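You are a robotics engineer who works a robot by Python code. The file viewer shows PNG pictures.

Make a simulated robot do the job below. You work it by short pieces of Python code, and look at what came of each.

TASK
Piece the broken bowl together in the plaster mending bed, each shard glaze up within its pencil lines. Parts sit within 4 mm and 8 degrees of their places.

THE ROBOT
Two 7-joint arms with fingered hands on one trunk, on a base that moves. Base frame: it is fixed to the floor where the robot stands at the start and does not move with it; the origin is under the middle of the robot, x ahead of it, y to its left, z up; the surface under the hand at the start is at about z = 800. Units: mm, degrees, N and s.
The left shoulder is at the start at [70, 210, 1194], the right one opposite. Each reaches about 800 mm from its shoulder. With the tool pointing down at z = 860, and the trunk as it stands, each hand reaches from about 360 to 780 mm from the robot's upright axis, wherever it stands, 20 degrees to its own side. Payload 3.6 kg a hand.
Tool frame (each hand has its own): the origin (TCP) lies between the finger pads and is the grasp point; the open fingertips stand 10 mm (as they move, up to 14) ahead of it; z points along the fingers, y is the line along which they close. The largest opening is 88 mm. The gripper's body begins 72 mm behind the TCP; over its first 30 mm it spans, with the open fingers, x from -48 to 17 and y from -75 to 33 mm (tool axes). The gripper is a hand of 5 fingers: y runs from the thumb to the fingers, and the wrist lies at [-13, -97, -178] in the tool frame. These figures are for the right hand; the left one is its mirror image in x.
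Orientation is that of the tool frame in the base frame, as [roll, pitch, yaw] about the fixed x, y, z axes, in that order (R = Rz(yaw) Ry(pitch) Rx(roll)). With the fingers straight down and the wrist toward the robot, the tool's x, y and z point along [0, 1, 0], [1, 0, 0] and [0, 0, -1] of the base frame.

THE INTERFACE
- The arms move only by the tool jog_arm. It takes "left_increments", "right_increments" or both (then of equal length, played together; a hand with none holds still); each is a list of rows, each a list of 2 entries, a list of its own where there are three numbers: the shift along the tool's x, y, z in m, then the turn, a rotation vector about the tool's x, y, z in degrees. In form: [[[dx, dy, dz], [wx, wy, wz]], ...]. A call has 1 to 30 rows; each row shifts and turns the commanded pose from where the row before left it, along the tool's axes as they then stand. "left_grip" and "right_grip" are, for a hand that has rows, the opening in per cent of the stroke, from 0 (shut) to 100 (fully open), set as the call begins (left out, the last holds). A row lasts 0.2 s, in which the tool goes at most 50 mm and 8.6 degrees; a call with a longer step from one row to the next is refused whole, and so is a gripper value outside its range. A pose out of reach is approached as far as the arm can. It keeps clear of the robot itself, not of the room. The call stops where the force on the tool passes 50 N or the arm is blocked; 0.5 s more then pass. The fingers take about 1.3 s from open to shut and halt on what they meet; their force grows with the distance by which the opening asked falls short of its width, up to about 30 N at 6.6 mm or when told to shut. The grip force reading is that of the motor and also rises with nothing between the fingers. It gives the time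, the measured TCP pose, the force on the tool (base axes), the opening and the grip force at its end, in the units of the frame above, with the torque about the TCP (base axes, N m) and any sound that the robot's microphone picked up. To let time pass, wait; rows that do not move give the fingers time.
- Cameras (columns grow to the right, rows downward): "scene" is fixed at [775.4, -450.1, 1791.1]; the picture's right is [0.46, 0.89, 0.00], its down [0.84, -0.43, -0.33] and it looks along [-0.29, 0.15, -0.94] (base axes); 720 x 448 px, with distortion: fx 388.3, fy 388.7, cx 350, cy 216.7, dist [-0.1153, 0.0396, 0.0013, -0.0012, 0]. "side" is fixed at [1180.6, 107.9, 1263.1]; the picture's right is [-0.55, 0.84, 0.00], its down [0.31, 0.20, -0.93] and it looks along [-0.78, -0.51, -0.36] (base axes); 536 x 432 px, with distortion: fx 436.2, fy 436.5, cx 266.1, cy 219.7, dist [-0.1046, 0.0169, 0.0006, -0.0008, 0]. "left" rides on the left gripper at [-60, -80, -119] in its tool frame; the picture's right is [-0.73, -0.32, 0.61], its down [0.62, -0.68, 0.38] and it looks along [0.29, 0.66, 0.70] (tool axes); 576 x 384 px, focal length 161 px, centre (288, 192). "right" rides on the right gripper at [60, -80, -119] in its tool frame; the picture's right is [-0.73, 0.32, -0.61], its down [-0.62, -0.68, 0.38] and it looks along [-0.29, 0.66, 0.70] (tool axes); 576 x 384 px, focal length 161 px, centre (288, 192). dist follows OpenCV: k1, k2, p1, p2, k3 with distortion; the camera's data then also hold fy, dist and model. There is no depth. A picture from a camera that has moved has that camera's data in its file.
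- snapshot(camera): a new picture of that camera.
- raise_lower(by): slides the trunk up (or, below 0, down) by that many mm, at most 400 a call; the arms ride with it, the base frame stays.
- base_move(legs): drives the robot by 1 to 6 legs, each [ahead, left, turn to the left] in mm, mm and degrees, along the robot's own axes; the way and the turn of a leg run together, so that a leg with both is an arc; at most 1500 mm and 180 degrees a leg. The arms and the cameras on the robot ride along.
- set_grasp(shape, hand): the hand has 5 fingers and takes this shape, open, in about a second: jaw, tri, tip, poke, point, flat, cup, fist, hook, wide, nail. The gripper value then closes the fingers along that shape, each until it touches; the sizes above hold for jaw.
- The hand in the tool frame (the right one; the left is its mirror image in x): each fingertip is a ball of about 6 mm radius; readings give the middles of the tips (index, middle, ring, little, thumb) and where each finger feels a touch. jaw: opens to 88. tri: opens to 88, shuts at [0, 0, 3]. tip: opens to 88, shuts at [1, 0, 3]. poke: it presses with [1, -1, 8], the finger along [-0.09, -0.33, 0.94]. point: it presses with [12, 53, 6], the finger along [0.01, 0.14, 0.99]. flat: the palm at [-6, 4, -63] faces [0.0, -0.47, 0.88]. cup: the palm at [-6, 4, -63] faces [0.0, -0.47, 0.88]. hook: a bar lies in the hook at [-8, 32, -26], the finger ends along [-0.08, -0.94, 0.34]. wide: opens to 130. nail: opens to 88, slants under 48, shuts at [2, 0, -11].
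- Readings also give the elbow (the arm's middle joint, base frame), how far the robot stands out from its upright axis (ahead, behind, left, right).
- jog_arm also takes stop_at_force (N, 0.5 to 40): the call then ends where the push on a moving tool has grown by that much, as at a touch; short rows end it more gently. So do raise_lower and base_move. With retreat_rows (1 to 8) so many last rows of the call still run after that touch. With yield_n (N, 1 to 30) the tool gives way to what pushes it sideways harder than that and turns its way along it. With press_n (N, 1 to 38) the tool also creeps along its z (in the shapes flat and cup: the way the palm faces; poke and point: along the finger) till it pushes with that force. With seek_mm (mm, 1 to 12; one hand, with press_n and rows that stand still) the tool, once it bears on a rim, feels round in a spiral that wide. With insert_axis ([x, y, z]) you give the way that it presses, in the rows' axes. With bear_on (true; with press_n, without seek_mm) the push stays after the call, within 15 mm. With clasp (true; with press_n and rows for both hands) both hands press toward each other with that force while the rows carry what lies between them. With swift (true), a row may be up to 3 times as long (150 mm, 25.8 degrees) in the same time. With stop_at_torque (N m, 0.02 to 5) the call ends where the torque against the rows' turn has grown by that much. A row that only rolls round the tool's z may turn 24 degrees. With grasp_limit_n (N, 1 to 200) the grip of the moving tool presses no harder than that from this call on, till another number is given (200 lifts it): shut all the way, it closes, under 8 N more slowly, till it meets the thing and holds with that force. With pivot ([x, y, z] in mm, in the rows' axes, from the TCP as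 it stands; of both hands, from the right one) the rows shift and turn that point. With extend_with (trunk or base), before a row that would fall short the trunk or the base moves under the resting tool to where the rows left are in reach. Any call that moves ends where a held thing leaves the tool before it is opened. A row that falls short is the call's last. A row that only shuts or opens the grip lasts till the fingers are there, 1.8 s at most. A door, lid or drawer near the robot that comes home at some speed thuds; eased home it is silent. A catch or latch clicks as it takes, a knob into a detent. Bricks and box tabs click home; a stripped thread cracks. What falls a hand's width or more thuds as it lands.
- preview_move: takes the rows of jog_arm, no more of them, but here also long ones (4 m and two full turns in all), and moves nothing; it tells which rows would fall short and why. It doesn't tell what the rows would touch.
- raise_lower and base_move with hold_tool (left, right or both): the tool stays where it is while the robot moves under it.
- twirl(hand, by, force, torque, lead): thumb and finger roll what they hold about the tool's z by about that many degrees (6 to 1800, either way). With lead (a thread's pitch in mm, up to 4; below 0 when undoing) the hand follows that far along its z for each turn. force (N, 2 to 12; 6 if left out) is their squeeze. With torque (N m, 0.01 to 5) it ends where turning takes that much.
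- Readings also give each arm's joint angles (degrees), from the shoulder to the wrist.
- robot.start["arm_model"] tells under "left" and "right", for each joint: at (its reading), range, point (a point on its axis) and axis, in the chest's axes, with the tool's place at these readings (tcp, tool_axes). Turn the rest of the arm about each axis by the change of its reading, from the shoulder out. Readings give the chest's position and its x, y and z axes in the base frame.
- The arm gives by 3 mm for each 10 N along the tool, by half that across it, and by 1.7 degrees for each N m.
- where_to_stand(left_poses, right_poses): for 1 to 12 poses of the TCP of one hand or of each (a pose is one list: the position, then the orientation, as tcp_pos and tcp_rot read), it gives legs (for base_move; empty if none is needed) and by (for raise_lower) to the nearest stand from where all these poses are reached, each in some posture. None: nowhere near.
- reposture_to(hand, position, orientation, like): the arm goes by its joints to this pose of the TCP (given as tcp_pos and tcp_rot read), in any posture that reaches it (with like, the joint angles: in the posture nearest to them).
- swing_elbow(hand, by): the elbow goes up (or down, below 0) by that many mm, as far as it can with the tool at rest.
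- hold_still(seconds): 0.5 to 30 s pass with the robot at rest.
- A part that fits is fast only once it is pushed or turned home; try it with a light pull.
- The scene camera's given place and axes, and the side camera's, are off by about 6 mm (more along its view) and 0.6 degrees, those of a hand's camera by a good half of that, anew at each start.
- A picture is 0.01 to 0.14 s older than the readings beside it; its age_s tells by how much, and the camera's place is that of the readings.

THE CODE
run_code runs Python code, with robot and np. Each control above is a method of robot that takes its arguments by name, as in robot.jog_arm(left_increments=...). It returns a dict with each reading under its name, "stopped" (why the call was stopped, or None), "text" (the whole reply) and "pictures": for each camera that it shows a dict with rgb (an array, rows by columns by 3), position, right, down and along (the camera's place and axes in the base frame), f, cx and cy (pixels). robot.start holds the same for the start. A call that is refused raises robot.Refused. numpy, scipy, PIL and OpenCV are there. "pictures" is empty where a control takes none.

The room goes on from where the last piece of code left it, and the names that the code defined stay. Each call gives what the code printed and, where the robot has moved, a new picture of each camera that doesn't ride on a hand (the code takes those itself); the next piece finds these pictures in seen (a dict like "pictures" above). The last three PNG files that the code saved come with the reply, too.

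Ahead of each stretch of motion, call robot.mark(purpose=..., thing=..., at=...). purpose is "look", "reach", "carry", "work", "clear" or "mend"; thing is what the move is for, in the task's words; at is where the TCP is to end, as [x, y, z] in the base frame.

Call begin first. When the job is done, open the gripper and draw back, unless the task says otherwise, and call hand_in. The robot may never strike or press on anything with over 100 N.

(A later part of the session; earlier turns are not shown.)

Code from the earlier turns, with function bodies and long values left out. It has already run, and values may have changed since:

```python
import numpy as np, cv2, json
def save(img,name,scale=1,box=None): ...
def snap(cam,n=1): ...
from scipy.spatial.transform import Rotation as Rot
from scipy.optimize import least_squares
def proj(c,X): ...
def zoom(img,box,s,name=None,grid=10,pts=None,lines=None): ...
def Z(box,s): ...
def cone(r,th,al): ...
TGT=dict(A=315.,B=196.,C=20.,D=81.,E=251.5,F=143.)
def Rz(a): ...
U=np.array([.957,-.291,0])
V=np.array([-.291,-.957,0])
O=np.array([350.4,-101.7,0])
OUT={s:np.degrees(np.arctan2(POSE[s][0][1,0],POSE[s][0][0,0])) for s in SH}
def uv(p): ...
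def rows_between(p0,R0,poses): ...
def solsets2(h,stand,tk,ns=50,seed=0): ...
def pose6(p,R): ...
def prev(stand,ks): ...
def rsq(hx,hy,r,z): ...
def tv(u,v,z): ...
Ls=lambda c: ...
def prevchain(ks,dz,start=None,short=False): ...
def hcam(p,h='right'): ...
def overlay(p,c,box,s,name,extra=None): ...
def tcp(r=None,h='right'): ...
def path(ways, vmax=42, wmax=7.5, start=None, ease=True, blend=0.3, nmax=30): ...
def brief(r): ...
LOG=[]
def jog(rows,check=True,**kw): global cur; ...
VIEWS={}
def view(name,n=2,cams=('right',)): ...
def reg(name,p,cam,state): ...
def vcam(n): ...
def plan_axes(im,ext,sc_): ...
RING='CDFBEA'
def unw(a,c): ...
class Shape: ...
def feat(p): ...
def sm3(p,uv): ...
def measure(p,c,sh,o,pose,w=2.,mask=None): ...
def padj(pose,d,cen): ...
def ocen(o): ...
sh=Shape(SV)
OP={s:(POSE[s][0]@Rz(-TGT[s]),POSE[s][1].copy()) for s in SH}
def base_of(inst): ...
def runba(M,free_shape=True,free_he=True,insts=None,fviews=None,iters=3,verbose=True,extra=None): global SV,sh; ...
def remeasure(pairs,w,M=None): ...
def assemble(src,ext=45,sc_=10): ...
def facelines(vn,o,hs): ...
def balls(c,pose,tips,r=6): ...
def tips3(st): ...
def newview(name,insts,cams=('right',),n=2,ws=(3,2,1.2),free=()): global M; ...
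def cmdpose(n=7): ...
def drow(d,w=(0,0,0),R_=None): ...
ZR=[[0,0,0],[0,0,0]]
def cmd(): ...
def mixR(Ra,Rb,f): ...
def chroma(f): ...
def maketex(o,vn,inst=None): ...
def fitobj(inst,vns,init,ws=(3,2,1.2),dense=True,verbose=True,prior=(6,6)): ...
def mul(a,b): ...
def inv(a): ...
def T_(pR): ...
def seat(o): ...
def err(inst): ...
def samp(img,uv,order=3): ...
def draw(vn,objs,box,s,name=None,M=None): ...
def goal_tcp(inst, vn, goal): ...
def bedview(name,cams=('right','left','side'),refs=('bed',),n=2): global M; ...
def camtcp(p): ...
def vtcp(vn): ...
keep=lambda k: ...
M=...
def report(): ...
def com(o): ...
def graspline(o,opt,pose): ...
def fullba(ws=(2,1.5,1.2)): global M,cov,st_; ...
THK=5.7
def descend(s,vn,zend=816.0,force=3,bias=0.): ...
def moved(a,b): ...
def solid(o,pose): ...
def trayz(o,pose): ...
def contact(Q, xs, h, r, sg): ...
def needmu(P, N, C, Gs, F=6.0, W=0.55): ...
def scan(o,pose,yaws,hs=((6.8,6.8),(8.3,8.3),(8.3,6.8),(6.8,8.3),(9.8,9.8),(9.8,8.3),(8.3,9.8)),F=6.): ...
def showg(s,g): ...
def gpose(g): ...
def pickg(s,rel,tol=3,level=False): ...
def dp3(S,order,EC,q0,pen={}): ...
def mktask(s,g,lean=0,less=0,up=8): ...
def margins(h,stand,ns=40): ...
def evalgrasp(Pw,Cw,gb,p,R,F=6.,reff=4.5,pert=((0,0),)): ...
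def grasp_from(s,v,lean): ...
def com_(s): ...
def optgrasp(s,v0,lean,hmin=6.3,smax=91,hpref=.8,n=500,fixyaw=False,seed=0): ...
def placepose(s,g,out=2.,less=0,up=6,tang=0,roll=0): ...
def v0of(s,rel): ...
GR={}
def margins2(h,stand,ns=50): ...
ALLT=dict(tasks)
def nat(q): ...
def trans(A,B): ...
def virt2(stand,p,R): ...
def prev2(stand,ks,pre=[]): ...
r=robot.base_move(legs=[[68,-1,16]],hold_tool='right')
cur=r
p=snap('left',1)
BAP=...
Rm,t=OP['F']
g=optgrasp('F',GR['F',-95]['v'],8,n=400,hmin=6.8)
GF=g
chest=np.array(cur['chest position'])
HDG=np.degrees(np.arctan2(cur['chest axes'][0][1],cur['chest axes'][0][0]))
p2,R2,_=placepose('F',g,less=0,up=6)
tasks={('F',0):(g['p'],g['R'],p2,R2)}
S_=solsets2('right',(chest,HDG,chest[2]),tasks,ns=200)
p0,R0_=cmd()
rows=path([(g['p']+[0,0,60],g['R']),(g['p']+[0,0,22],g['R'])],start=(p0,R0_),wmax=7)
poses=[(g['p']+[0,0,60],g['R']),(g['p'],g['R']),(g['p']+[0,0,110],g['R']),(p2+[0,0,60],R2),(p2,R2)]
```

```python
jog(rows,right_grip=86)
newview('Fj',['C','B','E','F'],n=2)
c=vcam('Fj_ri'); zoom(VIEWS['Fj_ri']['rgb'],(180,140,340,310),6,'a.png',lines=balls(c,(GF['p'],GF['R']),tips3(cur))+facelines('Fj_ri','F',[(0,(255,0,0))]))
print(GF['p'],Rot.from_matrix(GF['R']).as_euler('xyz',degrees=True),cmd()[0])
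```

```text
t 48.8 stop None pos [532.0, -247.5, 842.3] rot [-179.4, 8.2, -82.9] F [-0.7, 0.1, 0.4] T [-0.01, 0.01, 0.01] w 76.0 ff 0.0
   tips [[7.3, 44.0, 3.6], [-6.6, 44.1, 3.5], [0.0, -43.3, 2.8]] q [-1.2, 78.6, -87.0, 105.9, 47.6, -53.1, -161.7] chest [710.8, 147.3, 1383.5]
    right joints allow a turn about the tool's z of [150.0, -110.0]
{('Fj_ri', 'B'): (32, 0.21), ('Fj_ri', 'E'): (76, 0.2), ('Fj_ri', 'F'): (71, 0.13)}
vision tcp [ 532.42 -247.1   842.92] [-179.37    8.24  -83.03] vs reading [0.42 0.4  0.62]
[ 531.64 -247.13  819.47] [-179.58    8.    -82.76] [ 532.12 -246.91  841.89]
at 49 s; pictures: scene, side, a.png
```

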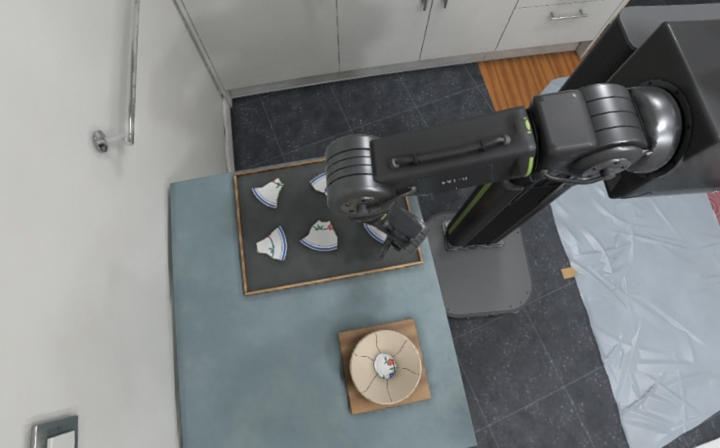

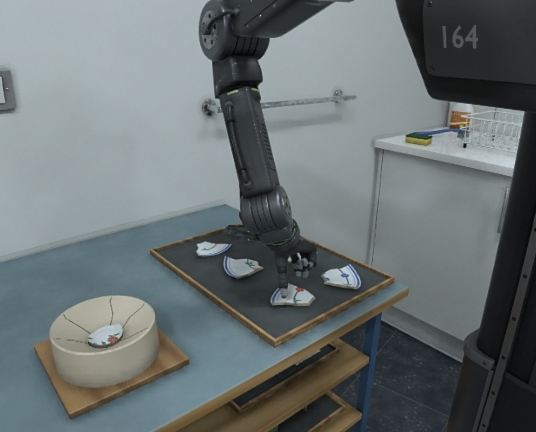

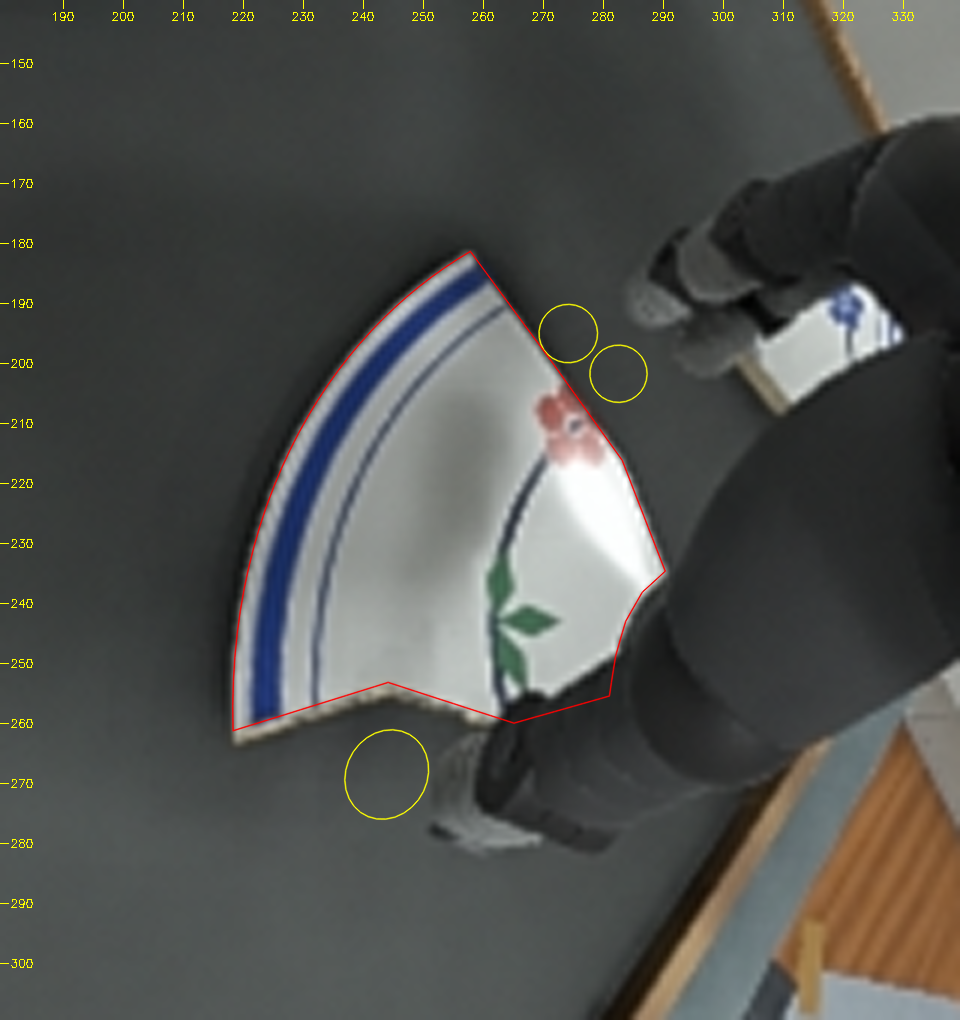

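```python
def godown(g,vn,dz=-1.4,force=3):
    pv,Rv=vtcp(vn); pc=cmd()[0]; st=(np.r_[((pv+pc)/2)[:2],pc[2]],Rv); tg=g['p']+[0,0,dz]
    rows=path([(tg+[0,0,8],g['R']),(tg,g['R'])],start=st,vmax=4.8,wmax=2,ease=True)
    return jog(rows,stop_at_force=force)
godown(GF,'Fj_ri')
newview('Fk',['C','B','E','F'],n=2); print('target',GF['p'])
pv,Rv=vtcp('Fk_ri'); pose=OP['F']; print(evalgrasp(solid('F',pose),pose[0]@com_('F')+pose[1],-pose[0][:,2],pv,Rv,pert=((0,0),(0,1.5),(0,-1))))
jog([ZR]*4,right_grip=0,grasp_limit_n=6,check=False)
newview('Fm',['C','B','E'],n=2); maketex('F','Fj_ri')
fitobj('F@g',['Fm_ri'],OP['F']); moved('F','F@g')
zoom(VIEWS['Fm_ri']['rgb'],(200,150,340,300),6,'a.png',lines=facelines('Fm_ri','F@g',[(0,(255,0,0))]))
view('Fm',3,('side',)); zoom(VIEWS['Fm_si']['rgb'],(255,255,335,315),12,'b.png',lines=balls(vcam('Fm_si'),vtcp('Fm_ri'),tips3(cur))+facelines('Fm_si','F@g',[(0,(255,0,0))]))
```

```text
t 50.7 stop None pos [531.0, -246.1, 817.4] rot [-179.8, 7.8, -82.6] F [-0.8, -0.4, 0.7] T [-0.02, 0.02, -0.03] w 76.0 ff 0.1
   tips [[7.3, 44.0, 3.6], [-6.6, 44.1, 3.5], [0.0, -43.3, 2.8]] q [-1.2, 74.2, -87.1, 100.3, 47.5, -52.9, -162.5] chest [710.8, 147.5, 1383.5]
    right joints allow a turn about the tool's z of [180.0, -120.0]
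{('Fk_ri', 'B'): (35, 0.23), ('Fk_ri', 'E'): (72, 0.21), ('Fk_ri', 'F'): (59, 0.18)}
vision tcp [ 532.29 -246.58  818.47] [-179.79    7.85  -82.63] vs reading [ 1.29 -0.48  1.07]
target [ 531.64 -247.13  819.47]
(array([16.98, 18.75, 18.77]), array([[ 38.3 ,  34.63, -34.94],
       [ 38.36,  34.88, -35.02],
       [ 38.14,  34.48, -34.88]]))
t 53.4 stop None pos [531.0, -246.0, 817.3] rot [-179.8, 7.8, -82.6] F [0.4, -0.1, 1.0] T [-0.03, 0.0, 0.03] w 56.1 ff 6.2
   tips [[8.6, 36.0, 3.0], [-7.0, 33.8, 2.9], [-0.5, -35.5, 2.1]] q [-1.2, 74.1, -87.1, 100.3, 47.5, -52.9, -162.5] chest [710.9, 147.6, 1383.5]
    left_mean force [0.05, -0.01, 0.16]
    right_mean force [0.22, 0.11, 0.18]
    right_touch [[8.1, 32.5, 4.2], [-5.8, 28.7, 3.8], None, None, [0.9, -30.8, 3.0]]
    right joints allow a turn about the tool's z of [180.0, -120.0]
{('Fm_ri', 'B'): (35, 0.15), ('Fm_ri', 'E'): (72, 0.15)}
vision tcp [ 532.63 -246.05  818.65] [-179.78    7.79  -82.62] vs reading [ 1.63 -0.05  1.35]
F@g edges {'Fm_ri': 54} dense ['Fm_ri'] sd [0.17 0.09 0.22 0.23 0.19 0.14]
moved (tool axes) [ 0.15 -0.41  0.03] turn [ 0.34 -0.39 -1.36]
at 53 s; pictures: scene, side, a.png, b.png
```

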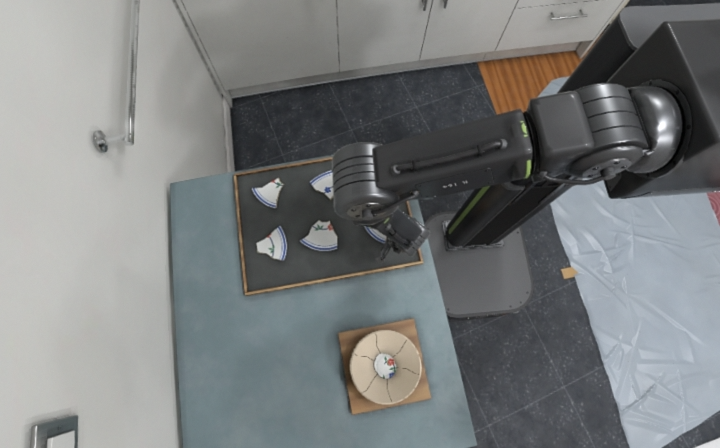

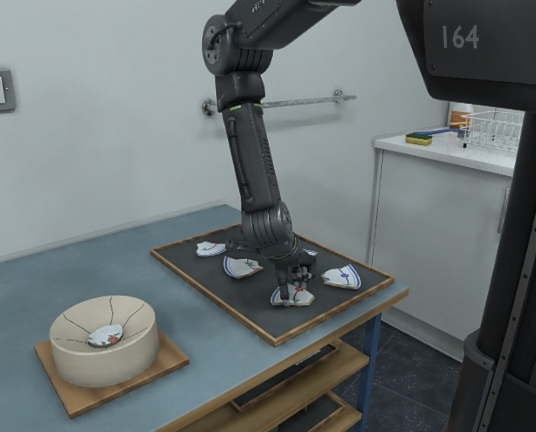

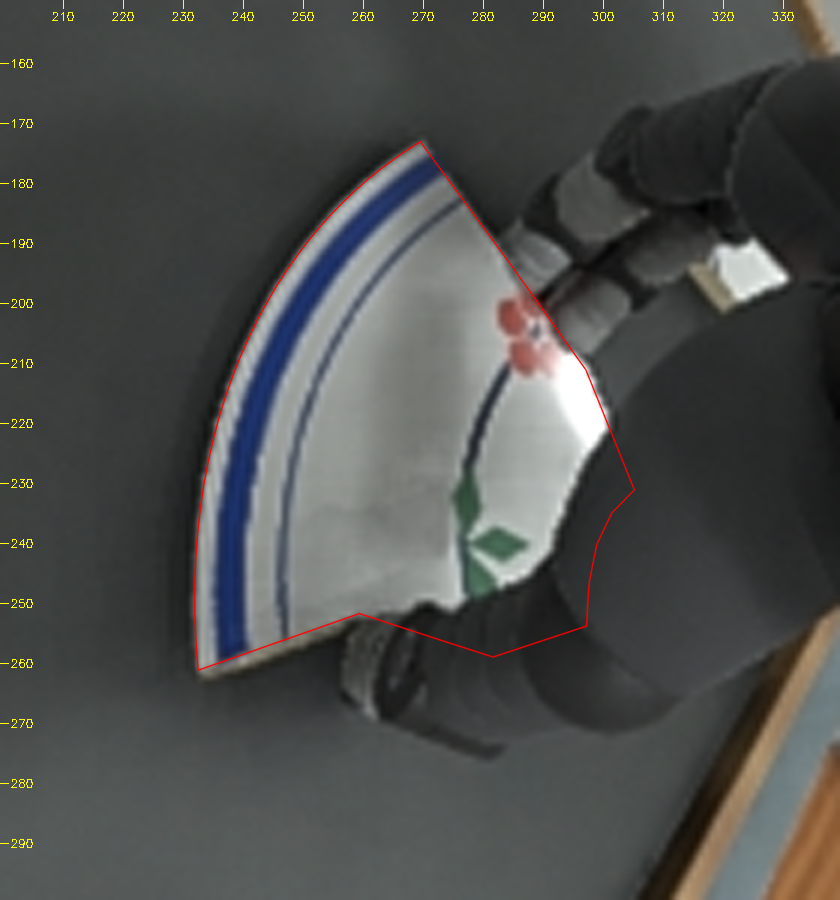

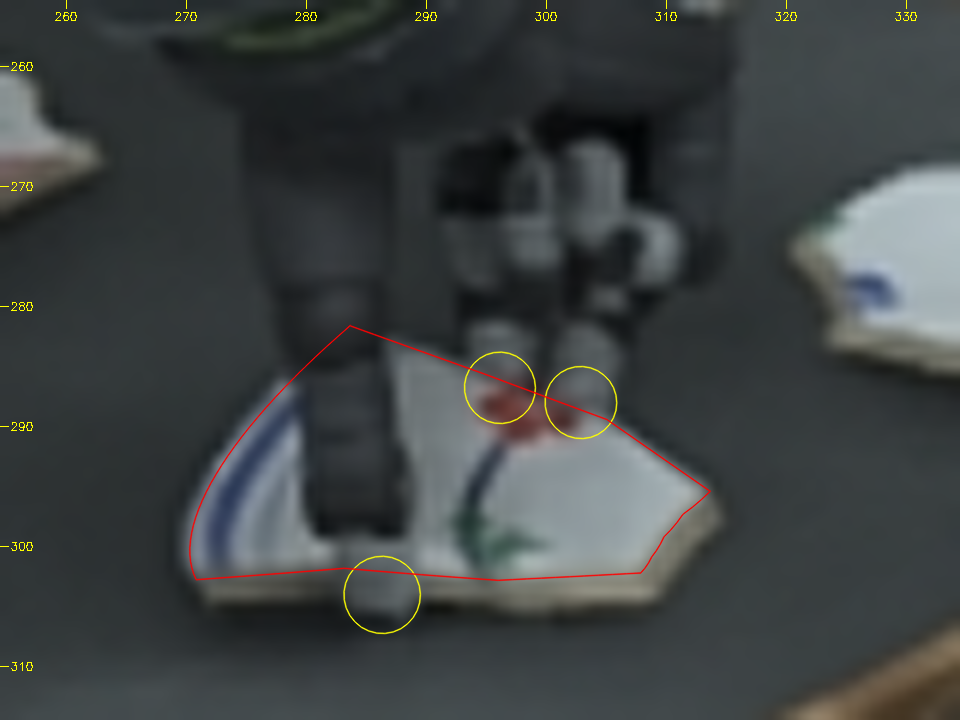

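```python
robot.mark(purpose="carry",thing="bowl shard with the red flower and leaves",at=[801,-376,875])
hg=mul(inv(T_(vtcp('Fm_ri'))),OP['F@g'])
jog([drow([0,0,3]),drow([0,0,5]),drow([0,0,6])],check=False)
newview('Fn',['C','B','E'],n=2)
fitobj('F@l',['Fn_ri'],mul(T_(vtcp('Fn_ri')),hg))
def inhand(inst,vn,ref=None):
    h_=mul(inv(T_(vtcp(vn))),OP[inst]); c=ocen(base_of(inst))
    if ref is not None: print('in-hand shift',h_[0]@c+h_[1]-ref[0]@c-ref[1],'turn',np.degrees(Rot.from_matrix(h_[0]@ref[0].T).as_rotvec()))
    return h_
hg2=inhand('F@l','Fn_ri',hg)
zoom(VIEWS['Fn_ri']['rgb'],(200,150,340,300),6,'a.png',lines=facelines('Fn_ri','F@l',[(0,(255,0,0))]))
```

```text
t 54.6 stop None pos [532.3, -246.6, 832.0] rot [-179.6, 7.8, -82.5] F [0.1, 0.2, -1.1] T [0.0, -0.01, -0.03] w 57.2 ff 5.6
   tips [[6.8, 36.1, 3.9], [-7.0, 33.8, 2.9], [0.8, -34.5, 3.7]] q [-1.2, 76.6, -87.0, 103.7, 47.2, -53.6, -161.7] chest [710.8, 147.4, 1383.5]
    right_touch [[7.7, 32.1, 4.4], [-6.4, 28.9, 3.3], None, None, [1.7, -31.5, 2.4]]
    right joints allow a turn about the tool's z of [160.0, -110.0]
{('Fn_ri', 'B'): (36, 0.17), ('Fn_ri', 'E'): (77, 0.15)}
vision tcp [ 533.34 -246.47  832.74] [-179.66    7.73  -82.59] vs reading [1.04 0.13 0.74]
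F@l edges {'Fn_ri': 53} dense ['Fn_ri'] sd [0.16 0.08 0.22 0.23 0.19 0.13]
in-hand shift [0.53 0.05 0.76] turn [ 0.37 -1.32  1.29]
at 55 s; pictures: scene, side, a.png
```

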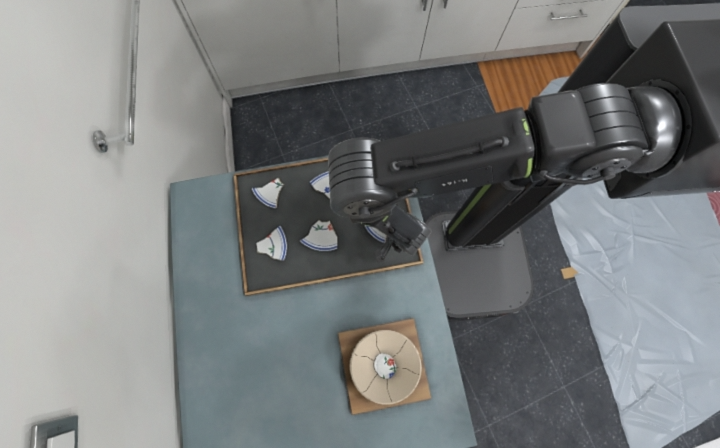

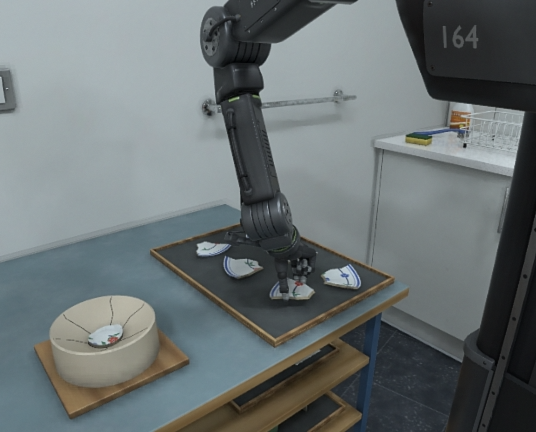

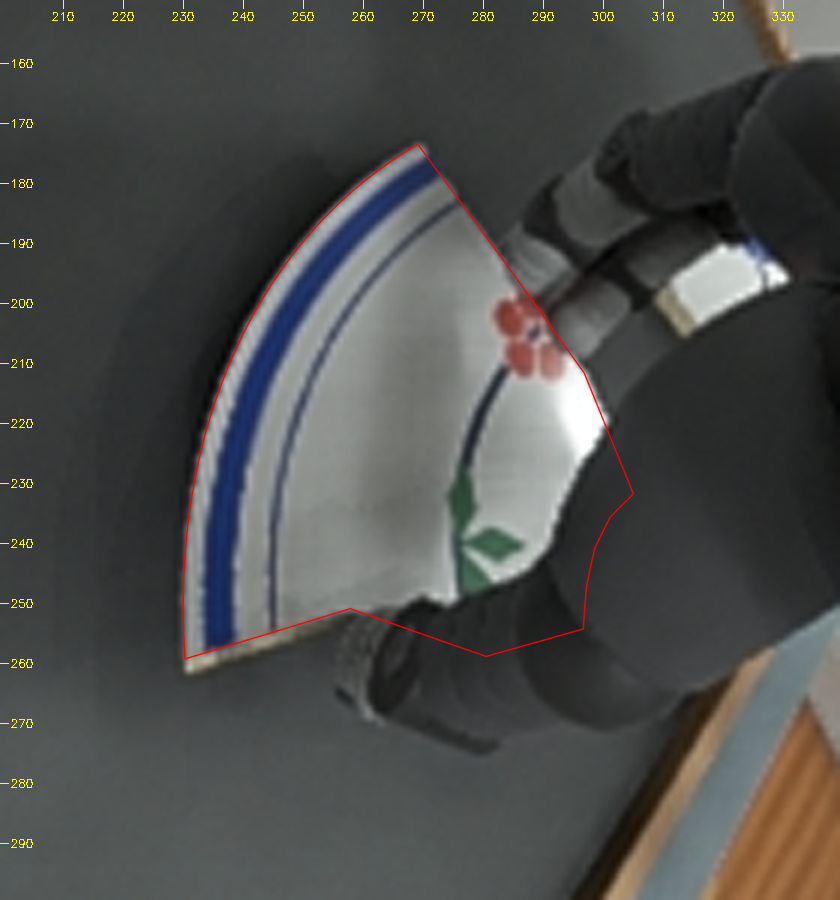

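```python
HANDPTS=np.array([[7.4,45,9],[-7.4,45,9],[0,-45,9],[10,58,-20],[-15,58,-20],[-25,15,-22],[-40,10,-28],[-20,-12,-28],[0,-55,-25],[17,-75,-72],[-48,-75,-72],[-48,33,-72],[17,33,-72],[60,-80,-100],[80,-100,-119],[45,-100,-105],[-13,-135,-150],[-13,-97,-130]],float)
def clearance(rows,start,held=None,placed=True):
    p,Rr=start; out=[]; b=OP['bed'][1]
    for d,w in rows:
        for f in (.5,.5):
            pass
        p=p+Rr@np.array(d)*1000; Rr=Rr@Rot.from_rotvec(np.radians(w)).as_matrix()
        X=HANDPTS if held is None else np.vstack([HANDPTS,(sh.outline(held[0],5)-[0,0,THK])@held[1][0].T+held[1][1]])
        X=X@Rr.T+p; r=np.hypot(X[:,0]-b[0],X[:,1]-b[1]); top=np.where(r<105,b[2]+np.clip(r,20,90)*sh.tn+THK,822)
        out.append((X[:,2]-top).min())
    return np.round(out)
def carry(s,inst,vn,goal_kw,rot_via=None,ztrav=935,grip=None):
    h_=inhand(inst,vn); g=dict(hand=inv(h_)); p2,R2,_=placepose(s,g,**goal_kw); p0,R0_=cmd()
    mid=np.r_[(p0*.55+p2*.45)[:2],ztrav]
    ways=[(p0+[0,0,25],mixR(R0_,R2,.05)),(mid,mixR(R0_,R2,.55)),(np.r_[p2[:2],max(p2[2]+30,ztrav-10)],R2),(p2,R2)]
    rows=path(ways,start=(p0,R0_),vmax=28,wmax=7,blend=.6); print(len(rows),clearance(rows,(p0,R0_),(s,h_)))
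    return rows,h_
rows,hF=carry('F','F@l','Fn_ri',dict(out=2,up=22))
jog(rows)
bedview('Fp',cams=('right','side','scene'))
fitobj('F@h',['Fp_ri','Fp_si'],mul(T_(vtcp('Fp_ri')),hF)); err('F@h'); hF2=inhand('F@h','Fp_ri',hF)
draw('Fp_ri',['bed','F@h'],(150,110,400,360),4,'a.png',M)
save(np.hstack([draw('Fp_si',['F@h'],(45,270,175,380),7,None,M),draw('Fp_sc',['F@h'],(330,310,440,420),7,None,M)]),'b.png')
```

```text
23 [ 9. 26. 34. 40. 46. 53. 59. 66. 72. 78. 84. 89. 90. 88. 86. 84. 19. 17. 24. 30. 34. 22.  9.]
t 57.1 stop stopped in row 11 (right hand): the held thing left the tool; the commanded pose is now the measured one pos [612.2, -285.4, 910.0] rot [170.3, -4.1, -135.4] F [-0.4, 0.8, -0.4] T [0.01, -0.03, 0.01] w 28.9 ff 0.1
   tips [[6.8, 21.8, 3.6], [-7.2, 22.2, 3.5], [-0.2, -20.2, 2.3]] q [8.3, 85.2, -74.2, 100.9, 96.8, -67.1, -149.9] chest [711.1, 147.1, 1383.5]
    right joints allow a turn about the tool's z of [70.0, -70.0]
    stopped in row 11 (right hand) the held thing left the tool; the commanded pose is now the measured one
{('Fp_si', 'bed'): (96, 0.15), ('Fp_sc', 'bed'): (114, 0.14)}
vision tcp [ 612.32 -285.03  909.57] minus reading [ 0.12  0.37 -0.43]
F@h edges {'Fp_ri': 0, 'Fp_si': 0} dense ['Fp_ri'] sd [0.42 0.58 0.63 0.69 0.75 0.39]
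F@h offset radial,tangential,z [199.88  57.33  43.76] |d| 212.5 rot about radial,tangential,z [-25.15  74.18  68.38]
in-hand shift [ 8.47 -1.64 -7.01] turn [ 31.68 -49.14   9.5 ]
at 58 s; pictures: scene, side, a.png, b.png
```

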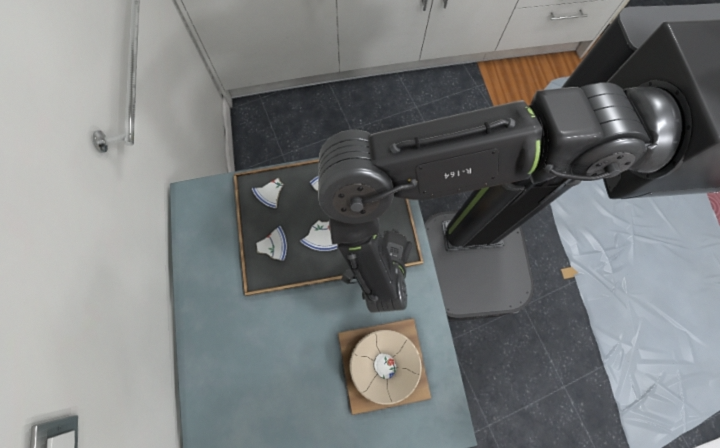

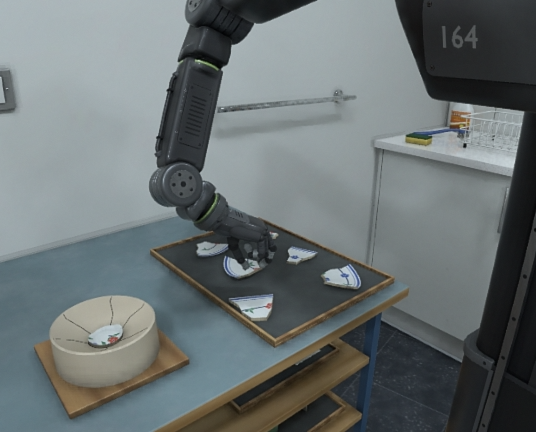

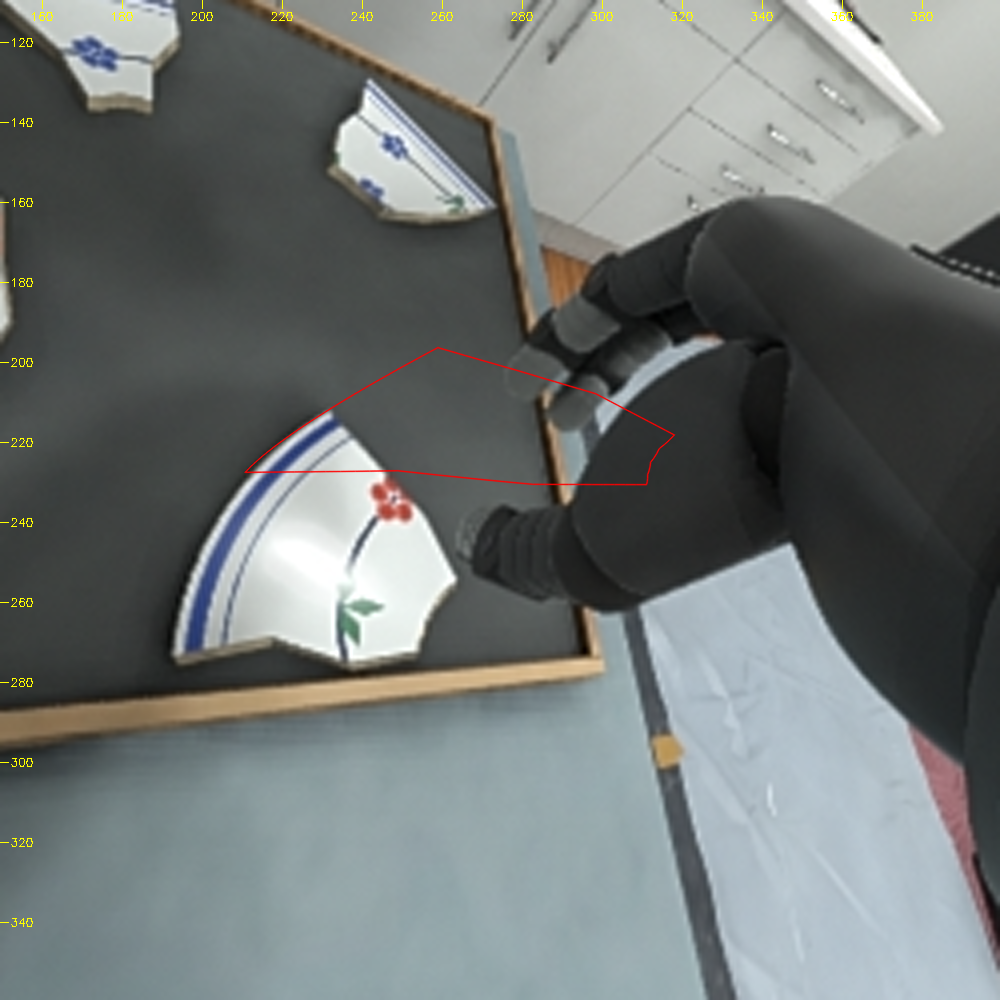

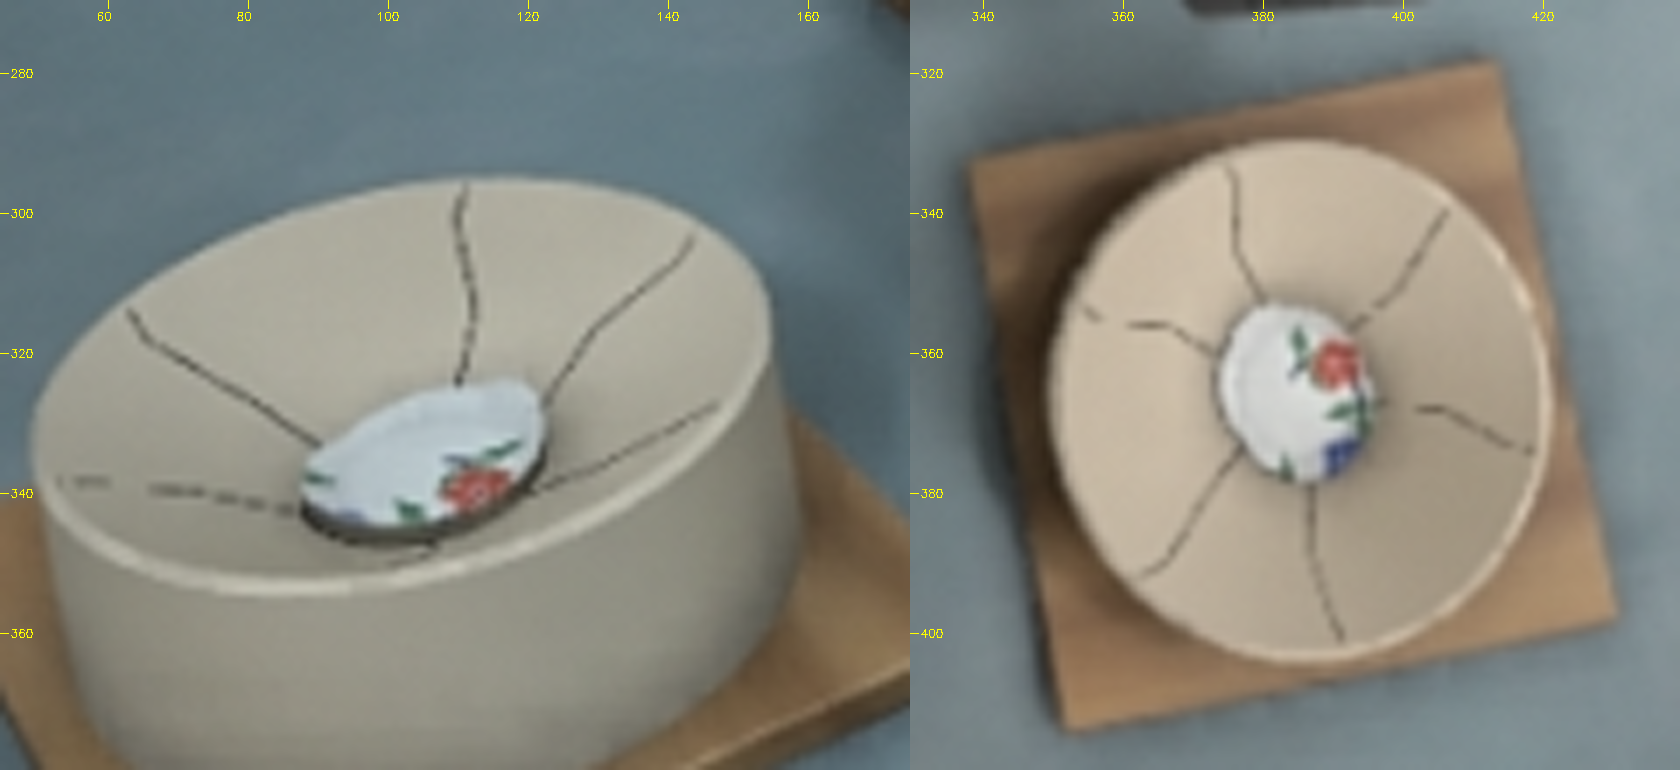

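```python
print(LOG[-1]['text'])
fitobj('G@g',['Gg_ri'],OP['G@g'],ws=(1.5,1.2)); fitobj('G@h',['Gp_ri'],OP['G@h'],ws=(1.5,1.2)); fitobj('G@h2',['Gq_ri'],OP['G@h2'],ws=(1.5,1.2))
h0=inhand('G@g','Gg_ri'); h1=inhand('G@h','Gp_ri',h0); h2=inhand('G@h2','Gq_ri',h1)
# where it lies now
c=vcam('Fp_ri'); z_=Z((150,110),4)
i=RING.index('F'); obj=sh.up(np.array([sh.cr[i][3],sh.cr[i+1][3],sh.cr[i][0],sh.cr[i+1][0],sh.cr[i+1][2]]))
px=np.array([z_(333,411),z_(174,657),z_(456,578),z_(419,650),z_(272,637)])
Rm,t=OP['F']; init=padj(OP['F'],np.array([75,-25,0,0,0,-45.]),ocen('F'))
s_=least_squares(lambda d:np.r_[(proj(c,obj@padj(init,d,ocen('F'))[0].T+padj(init,d,ocen('F'))[1])-px).ravel(),d[2],d[3:5]*.3],np.zeros(6)); print(s_.x,s_.fun)
OP['F@1']=OP['F']; BAP=[(v,'F@1' if o=='F' else o) for v,o in BAP]
OP['F']=padj(init,s_.x,ocen('F'))
newview('Fq',['C','B','E','F'],cams=('right','side'),n=3,free=['F'])
Rm,t=OP['F']; print((cone(np.array([28,58,90]),np.radians(TGT['F']),sh.al)@Rm.T+t).ravel())
OUT['F']=np.degrees(np.arctan2(*(Rm@cone(1,np.radians(TGT['F']),sh.al))[1::-1])); print(OUT['F'],[uv(p) for p in (obj@Rm.T+t)])
draw('Fq_ri',['F','C','B'],(150,110,400,360),4,'a.png',M); draw('Fq_si',['F'],(210,270,300,350),10,'b.png',M)
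```

```text
time: 57.1
left_tcp_pos: [1175.8, -130.4, 1340.7]
left_tcp_rot: [-179.9, -0.1, 67.0]
left_contact_force: [0.6, -0.2, 0.1]
left_wrist_torque: [-0.02, 0.01, 0.02]
left_gripper_width: 87.9
left_finger_force: 0.0
left_shape: jaw
left_fingertips: [[-4.7, 49.3, 2.2], [9.7, 50.0, 3.3], [22.6, 49.7, 0.4], [36.3, 47.9, -15.6], [0.1, -49.6, 2.1]]
left_joint angles: [116.2, 6.7, -97.2, 85.8, 79.8, -80.9, 80.6]
left_elbow: [1115.1, 217.4, 1513.9]
right_tcp_pos: [612.2, -285.4, 910.0]
right_tcp_rot: [170.3, -4.1, -135.4]
right_contact_force: [-0.4, 0.8, -0.4]
right_wrist_torque: [0.01, -0.03, 0.01]
right_gripper_width: 28.9
right_finger_force: 0.1
right_shape: tri
right_fingertips: [[6.8, 21.8, 3.6], [-7.2, 22.2, 3.5], [-20.9, -5.8, -46.9], [-30.2, -6.9, -51.8], [-0.2, -20.2, 2.3]]
right_joint angles: [8.3, 85.2, -74.2, 100.9, 96.8, -67.1, -149.9]
right_elbow: [588.6, -357.8, 1331.8]
right joints allow a turn about the tool's z of: [70.0, -70.0]
trunk travel left (down, up): [-919.0, 21.0]
robot x, y, heading: [710.6, 149.4, -22.8]
stands out: [603.0, 267.0, 275.0, 575.0]
chest position: [711.1, 147.1, 1383.5]
chest axes: [[0.9202, -0.3914, -0.002], [0.3914, 0.9202, 0.0019], [0.0011, -0.0025, 1.0]]
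stopped in row 11 (right hand): the held thing left the tool; the commanded pose is now the measured one
G@g edges {'Gg_ri': 18} dense ['Gg_ri'] sd [0.16 0.42 0.65 0.42 0.43 0.16]
G@h edges {'Gp_ri': 21} dense ['Gp_ri'] sd [0.41 0.04 0.61 0.41 0.4  0.16]
G@h2 edges {'Gq_ri': 17} dense ['Gq_ri'] sd [0.47 0.04 0.66 0.44 0.4  0.16]
in-hand shift [ 0.7  -0.65 -0.16] turn [ 1.04 -1.99  4.16]
in-hand shift [-0.37  0.37  0.06] turn [ 0.17  2.45 -0.06]
[ -8.09 -14.05   0.04   0.5    0.75 -12.33] [-0.4  -0.05  0.36 -0.08  0.49  0.24 -0.34  0.03 -0.19 -0.07  0.04  0.15  0.23]
{('Fq_ri', 'C'): (34, 0.22), ('Fq_ri', 'B'): (37, 0.21), ('Fq_ri', 'E'): (78, 0.13), ('Fq_ri', 'F'): (75, 0.09), ('Fq_si', 'C'): (20, 0.14), ('Fq_si', 'B'): (35, 0.19), ('Fq_si', 'E'): (13, 0.24), ('Fq_si', 'F'): (33, 0.15)}
vision tcp [ 612.28 -285.96  909.47] [ 170.38   -4.11 -135.19] vs reading [ 0.08 -0.56 -0.53]
[ 628.12 -266.01  813.62  603.55 -291.07  813.56  577.33 -317.8   813.5 ]
-134.43951489296003 [array([246., 112.]), array([325., 152.]), array([304.,  64.]), array([327.,  81.]), array([320., 128.])]
at 58 s; pictures: a.png, b.png
```

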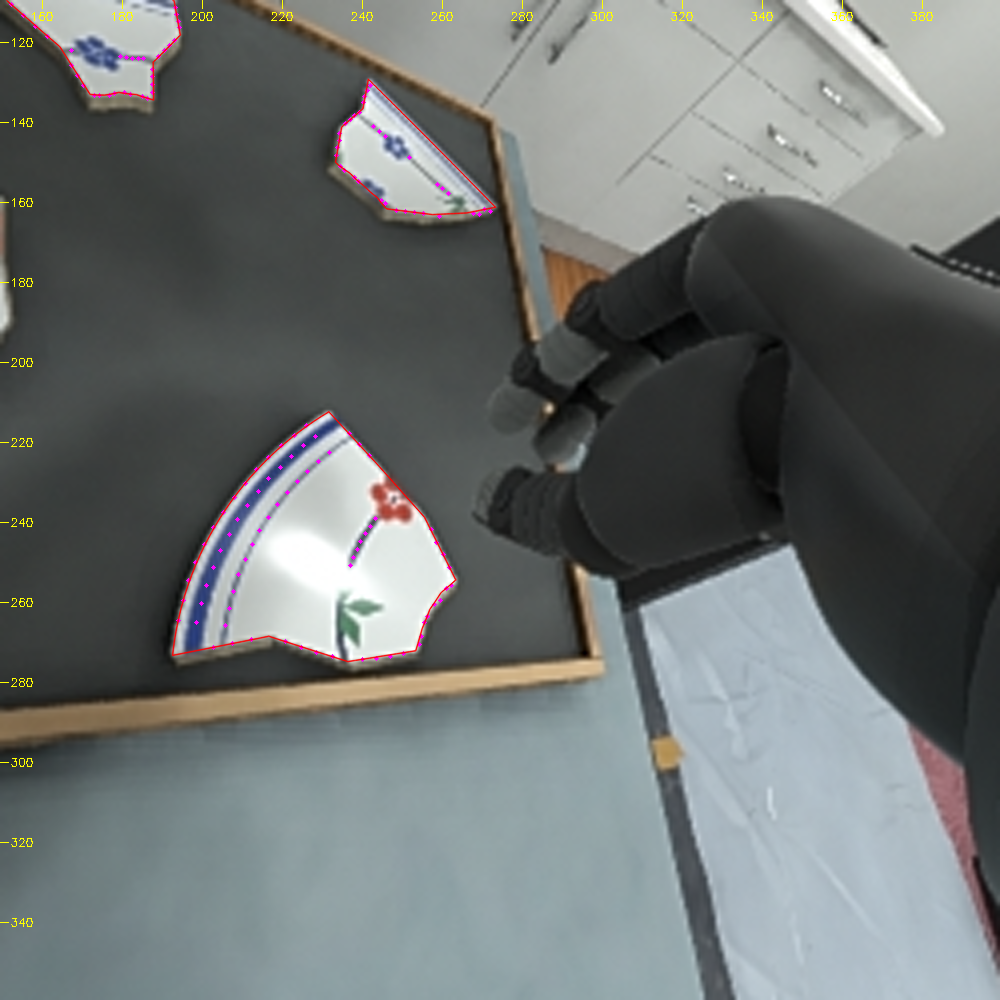

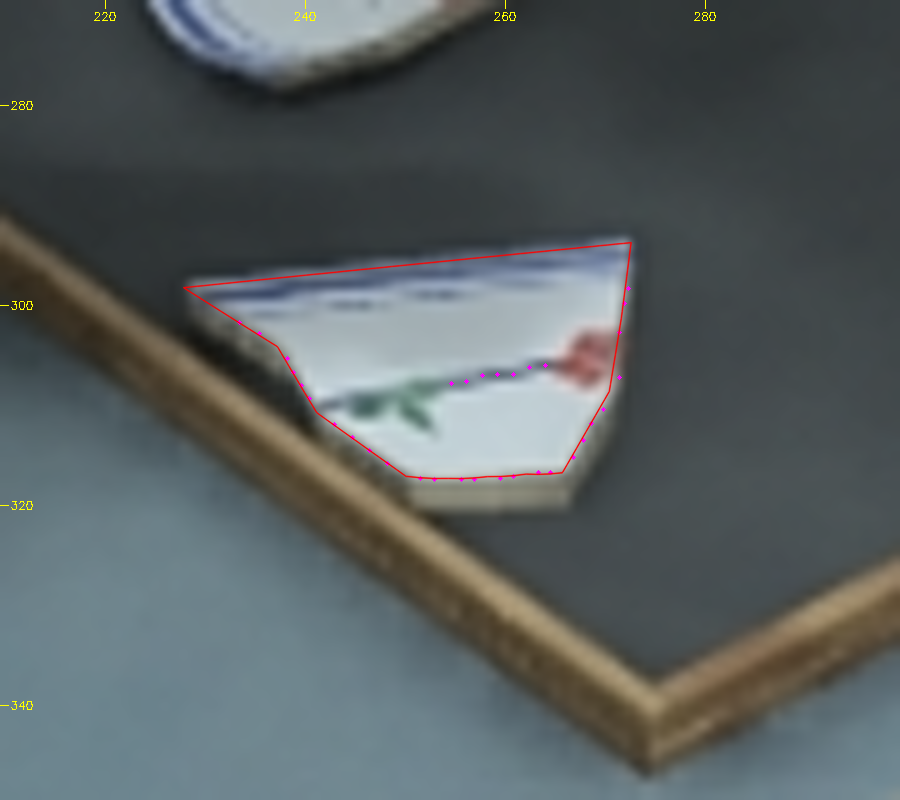

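```python
c=vcam('Fq_ri'); zoom(VIEWS['Fq_ri']['rgb'],(220,240,310,295),12,'a.png',grid=10,lines=[(proj(c,np.array([tv(u,v,z) for v in np.linspace(0,150,20)])),col) for u,z,col in [(329.5,813.8,(255,0,0)),(337.5,813.8,(0,255,0))]]+[(proj(c,np.array([tv(u,v,z) for u in np.linspace(250,337,20)])),col) for v,z,col in [(8,813.8,(255,0,0)),(8,808.7,(0,255,255)),(0,813.8,(0,255,0))]])
c=vcam('Fq_si'); zoom(VIEWS['Fq_si']['rgb'],(220,290,310,355),12,'b.png',grid=10,lines=[(proj(c,np.array([tv(u,v,z) for v in np.linspace(0,150,20)])),col) for u,z,col in [(329.5,813.8,(255,0,0)),(337.5,813.8,(0,255,0))]]+[(proj(c,np.array([tv(u,v,z) for u in np.linspace(250,337,20)])),col) for v,z,col in [(8,813.8,(255,0,0)),(8,808.7,(0,255,255)),(0,813.8,(0,255,0))]])
gl=graspline('F',1,OP['F']); print(gl)
def uvf(p): return np.array([(p-O)@U,(p-O)@V])
innm=gl['c']-gl['d']*gl['span']/2; print('thumb at touch',uvf(innm))
```

```text
{'c': array([ 602.92, -289.63,  813.92]), 'd': array([-0.72, -0.69, -0.  ]), 'yaw': np.float64(-136.22055474667724), 'span': np.float64(86.87786190123262), 'fi': [(np.float64(83.46297636768212), np.float64(5.141042117123875), np.float64(813.6342405947895)), (np.float64(83.38079485104495), np.float64(-4.06093215681909), np.float64(813.6123397766826))], 'th': [(np.float64(-3.455976291869094), np.float64(1.5110907109041647), np.float64(811.9150873970223))], 'halfw': np.float64(13.925101291991256), 'C': array([ 601.1 , -291.37,  812.63])}
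thumb at touch [317.62  68.47]
at 58 s; pictures: a.png, b.png
```

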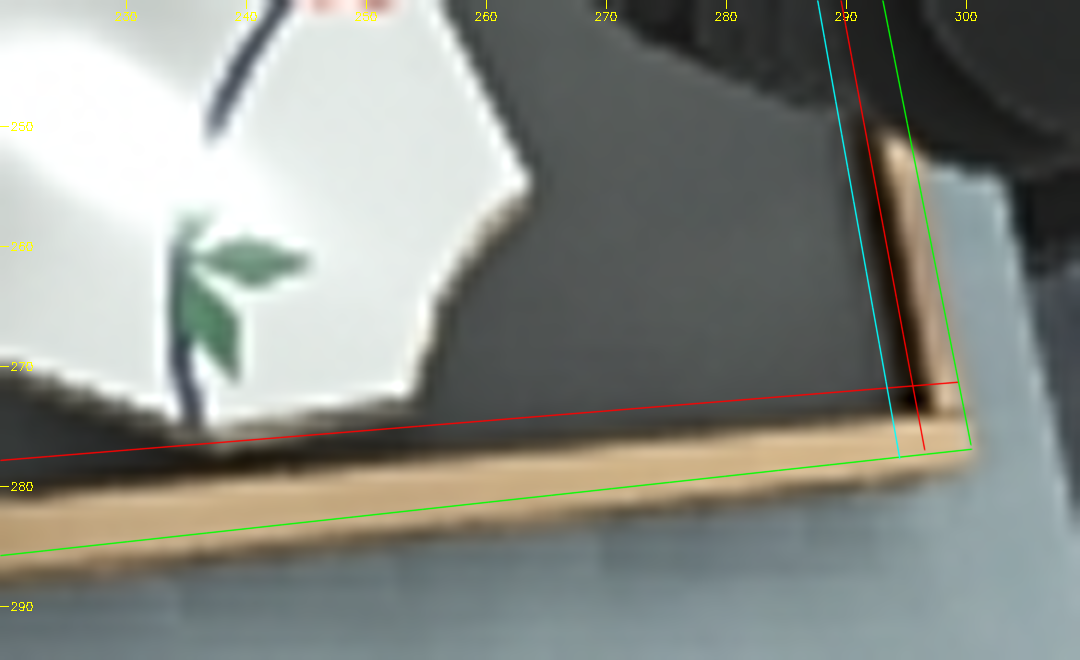

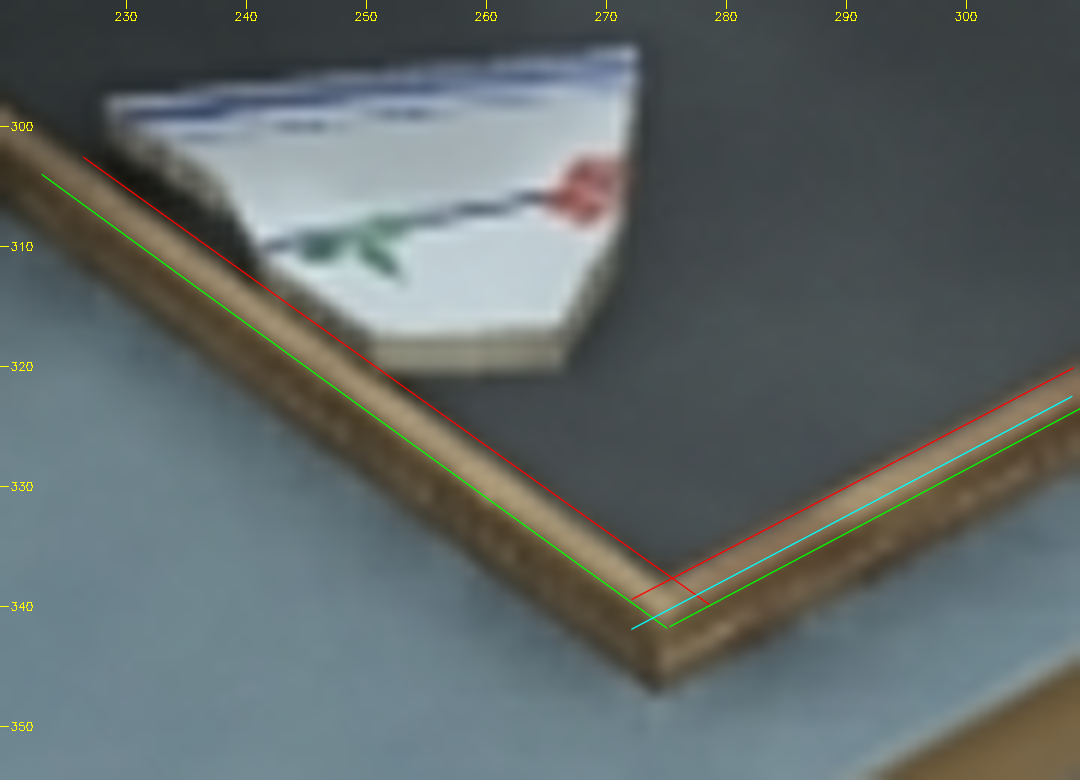

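```python
import inspect
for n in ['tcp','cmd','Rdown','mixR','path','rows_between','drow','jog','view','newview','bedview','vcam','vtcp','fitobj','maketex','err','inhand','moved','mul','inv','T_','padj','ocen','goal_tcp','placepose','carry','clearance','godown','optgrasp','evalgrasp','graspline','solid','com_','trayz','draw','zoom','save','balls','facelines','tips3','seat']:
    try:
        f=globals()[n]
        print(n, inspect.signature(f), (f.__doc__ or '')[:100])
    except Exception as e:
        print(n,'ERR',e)
print(tcp())
print(cmd())
print(list(OP.keys()))
print(list(VIEWS.keys()))
```

```text
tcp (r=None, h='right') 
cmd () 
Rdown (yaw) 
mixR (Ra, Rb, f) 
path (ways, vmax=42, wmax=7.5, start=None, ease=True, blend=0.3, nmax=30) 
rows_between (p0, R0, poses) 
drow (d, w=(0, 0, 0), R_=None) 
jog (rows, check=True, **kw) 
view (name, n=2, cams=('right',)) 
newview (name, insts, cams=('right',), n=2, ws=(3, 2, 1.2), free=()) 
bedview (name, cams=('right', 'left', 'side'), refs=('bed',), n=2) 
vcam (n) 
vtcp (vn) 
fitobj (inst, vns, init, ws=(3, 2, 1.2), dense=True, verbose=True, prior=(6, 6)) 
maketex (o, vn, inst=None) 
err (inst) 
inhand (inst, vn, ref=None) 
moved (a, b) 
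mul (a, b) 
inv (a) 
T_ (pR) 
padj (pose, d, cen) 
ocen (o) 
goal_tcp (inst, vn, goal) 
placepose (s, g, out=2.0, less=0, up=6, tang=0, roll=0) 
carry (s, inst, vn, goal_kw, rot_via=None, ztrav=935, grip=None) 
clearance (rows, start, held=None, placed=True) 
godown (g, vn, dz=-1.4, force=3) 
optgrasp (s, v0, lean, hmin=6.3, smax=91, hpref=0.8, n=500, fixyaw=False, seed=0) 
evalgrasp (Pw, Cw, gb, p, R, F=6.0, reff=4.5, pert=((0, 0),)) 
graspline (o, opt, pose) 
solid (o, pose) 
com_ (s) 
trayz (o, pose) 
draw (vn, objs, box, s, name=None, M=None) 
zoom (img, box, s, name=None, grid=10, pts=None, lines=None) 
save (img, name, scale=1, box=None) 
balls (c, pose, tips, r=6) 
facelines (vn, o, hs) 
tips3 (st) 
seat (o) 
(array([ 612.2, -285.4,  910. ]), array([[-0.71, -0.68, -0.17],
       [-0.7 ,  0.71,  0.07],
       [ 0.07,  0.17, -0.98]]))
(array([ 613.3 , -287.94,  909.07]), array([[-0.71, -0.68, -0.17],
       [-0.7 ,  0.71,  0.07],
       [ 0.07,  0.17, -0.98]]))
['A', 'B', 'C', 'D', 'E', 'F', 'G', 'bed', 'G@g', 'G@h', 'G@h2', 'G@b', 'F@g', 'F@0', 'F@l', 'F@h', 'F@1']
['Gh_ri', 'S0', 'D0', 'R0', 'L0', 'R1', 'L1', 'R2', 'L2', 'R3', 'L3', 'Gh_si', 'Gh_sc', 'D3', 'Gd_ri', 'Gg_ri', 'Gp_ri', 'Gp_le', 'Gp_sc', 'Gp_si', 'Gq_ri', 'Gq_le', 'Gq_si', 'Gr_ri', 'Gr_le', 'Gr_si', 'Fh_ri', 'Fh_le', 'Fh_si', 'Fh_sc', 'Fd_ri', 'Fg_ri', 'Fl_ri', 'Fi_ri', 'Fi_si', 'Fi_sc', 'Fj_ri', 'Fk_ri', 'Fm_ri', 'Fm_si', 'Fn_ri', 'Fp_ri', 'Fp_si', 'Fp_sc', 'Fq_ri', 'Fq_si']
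at 58 s; pictures: scene, side
```

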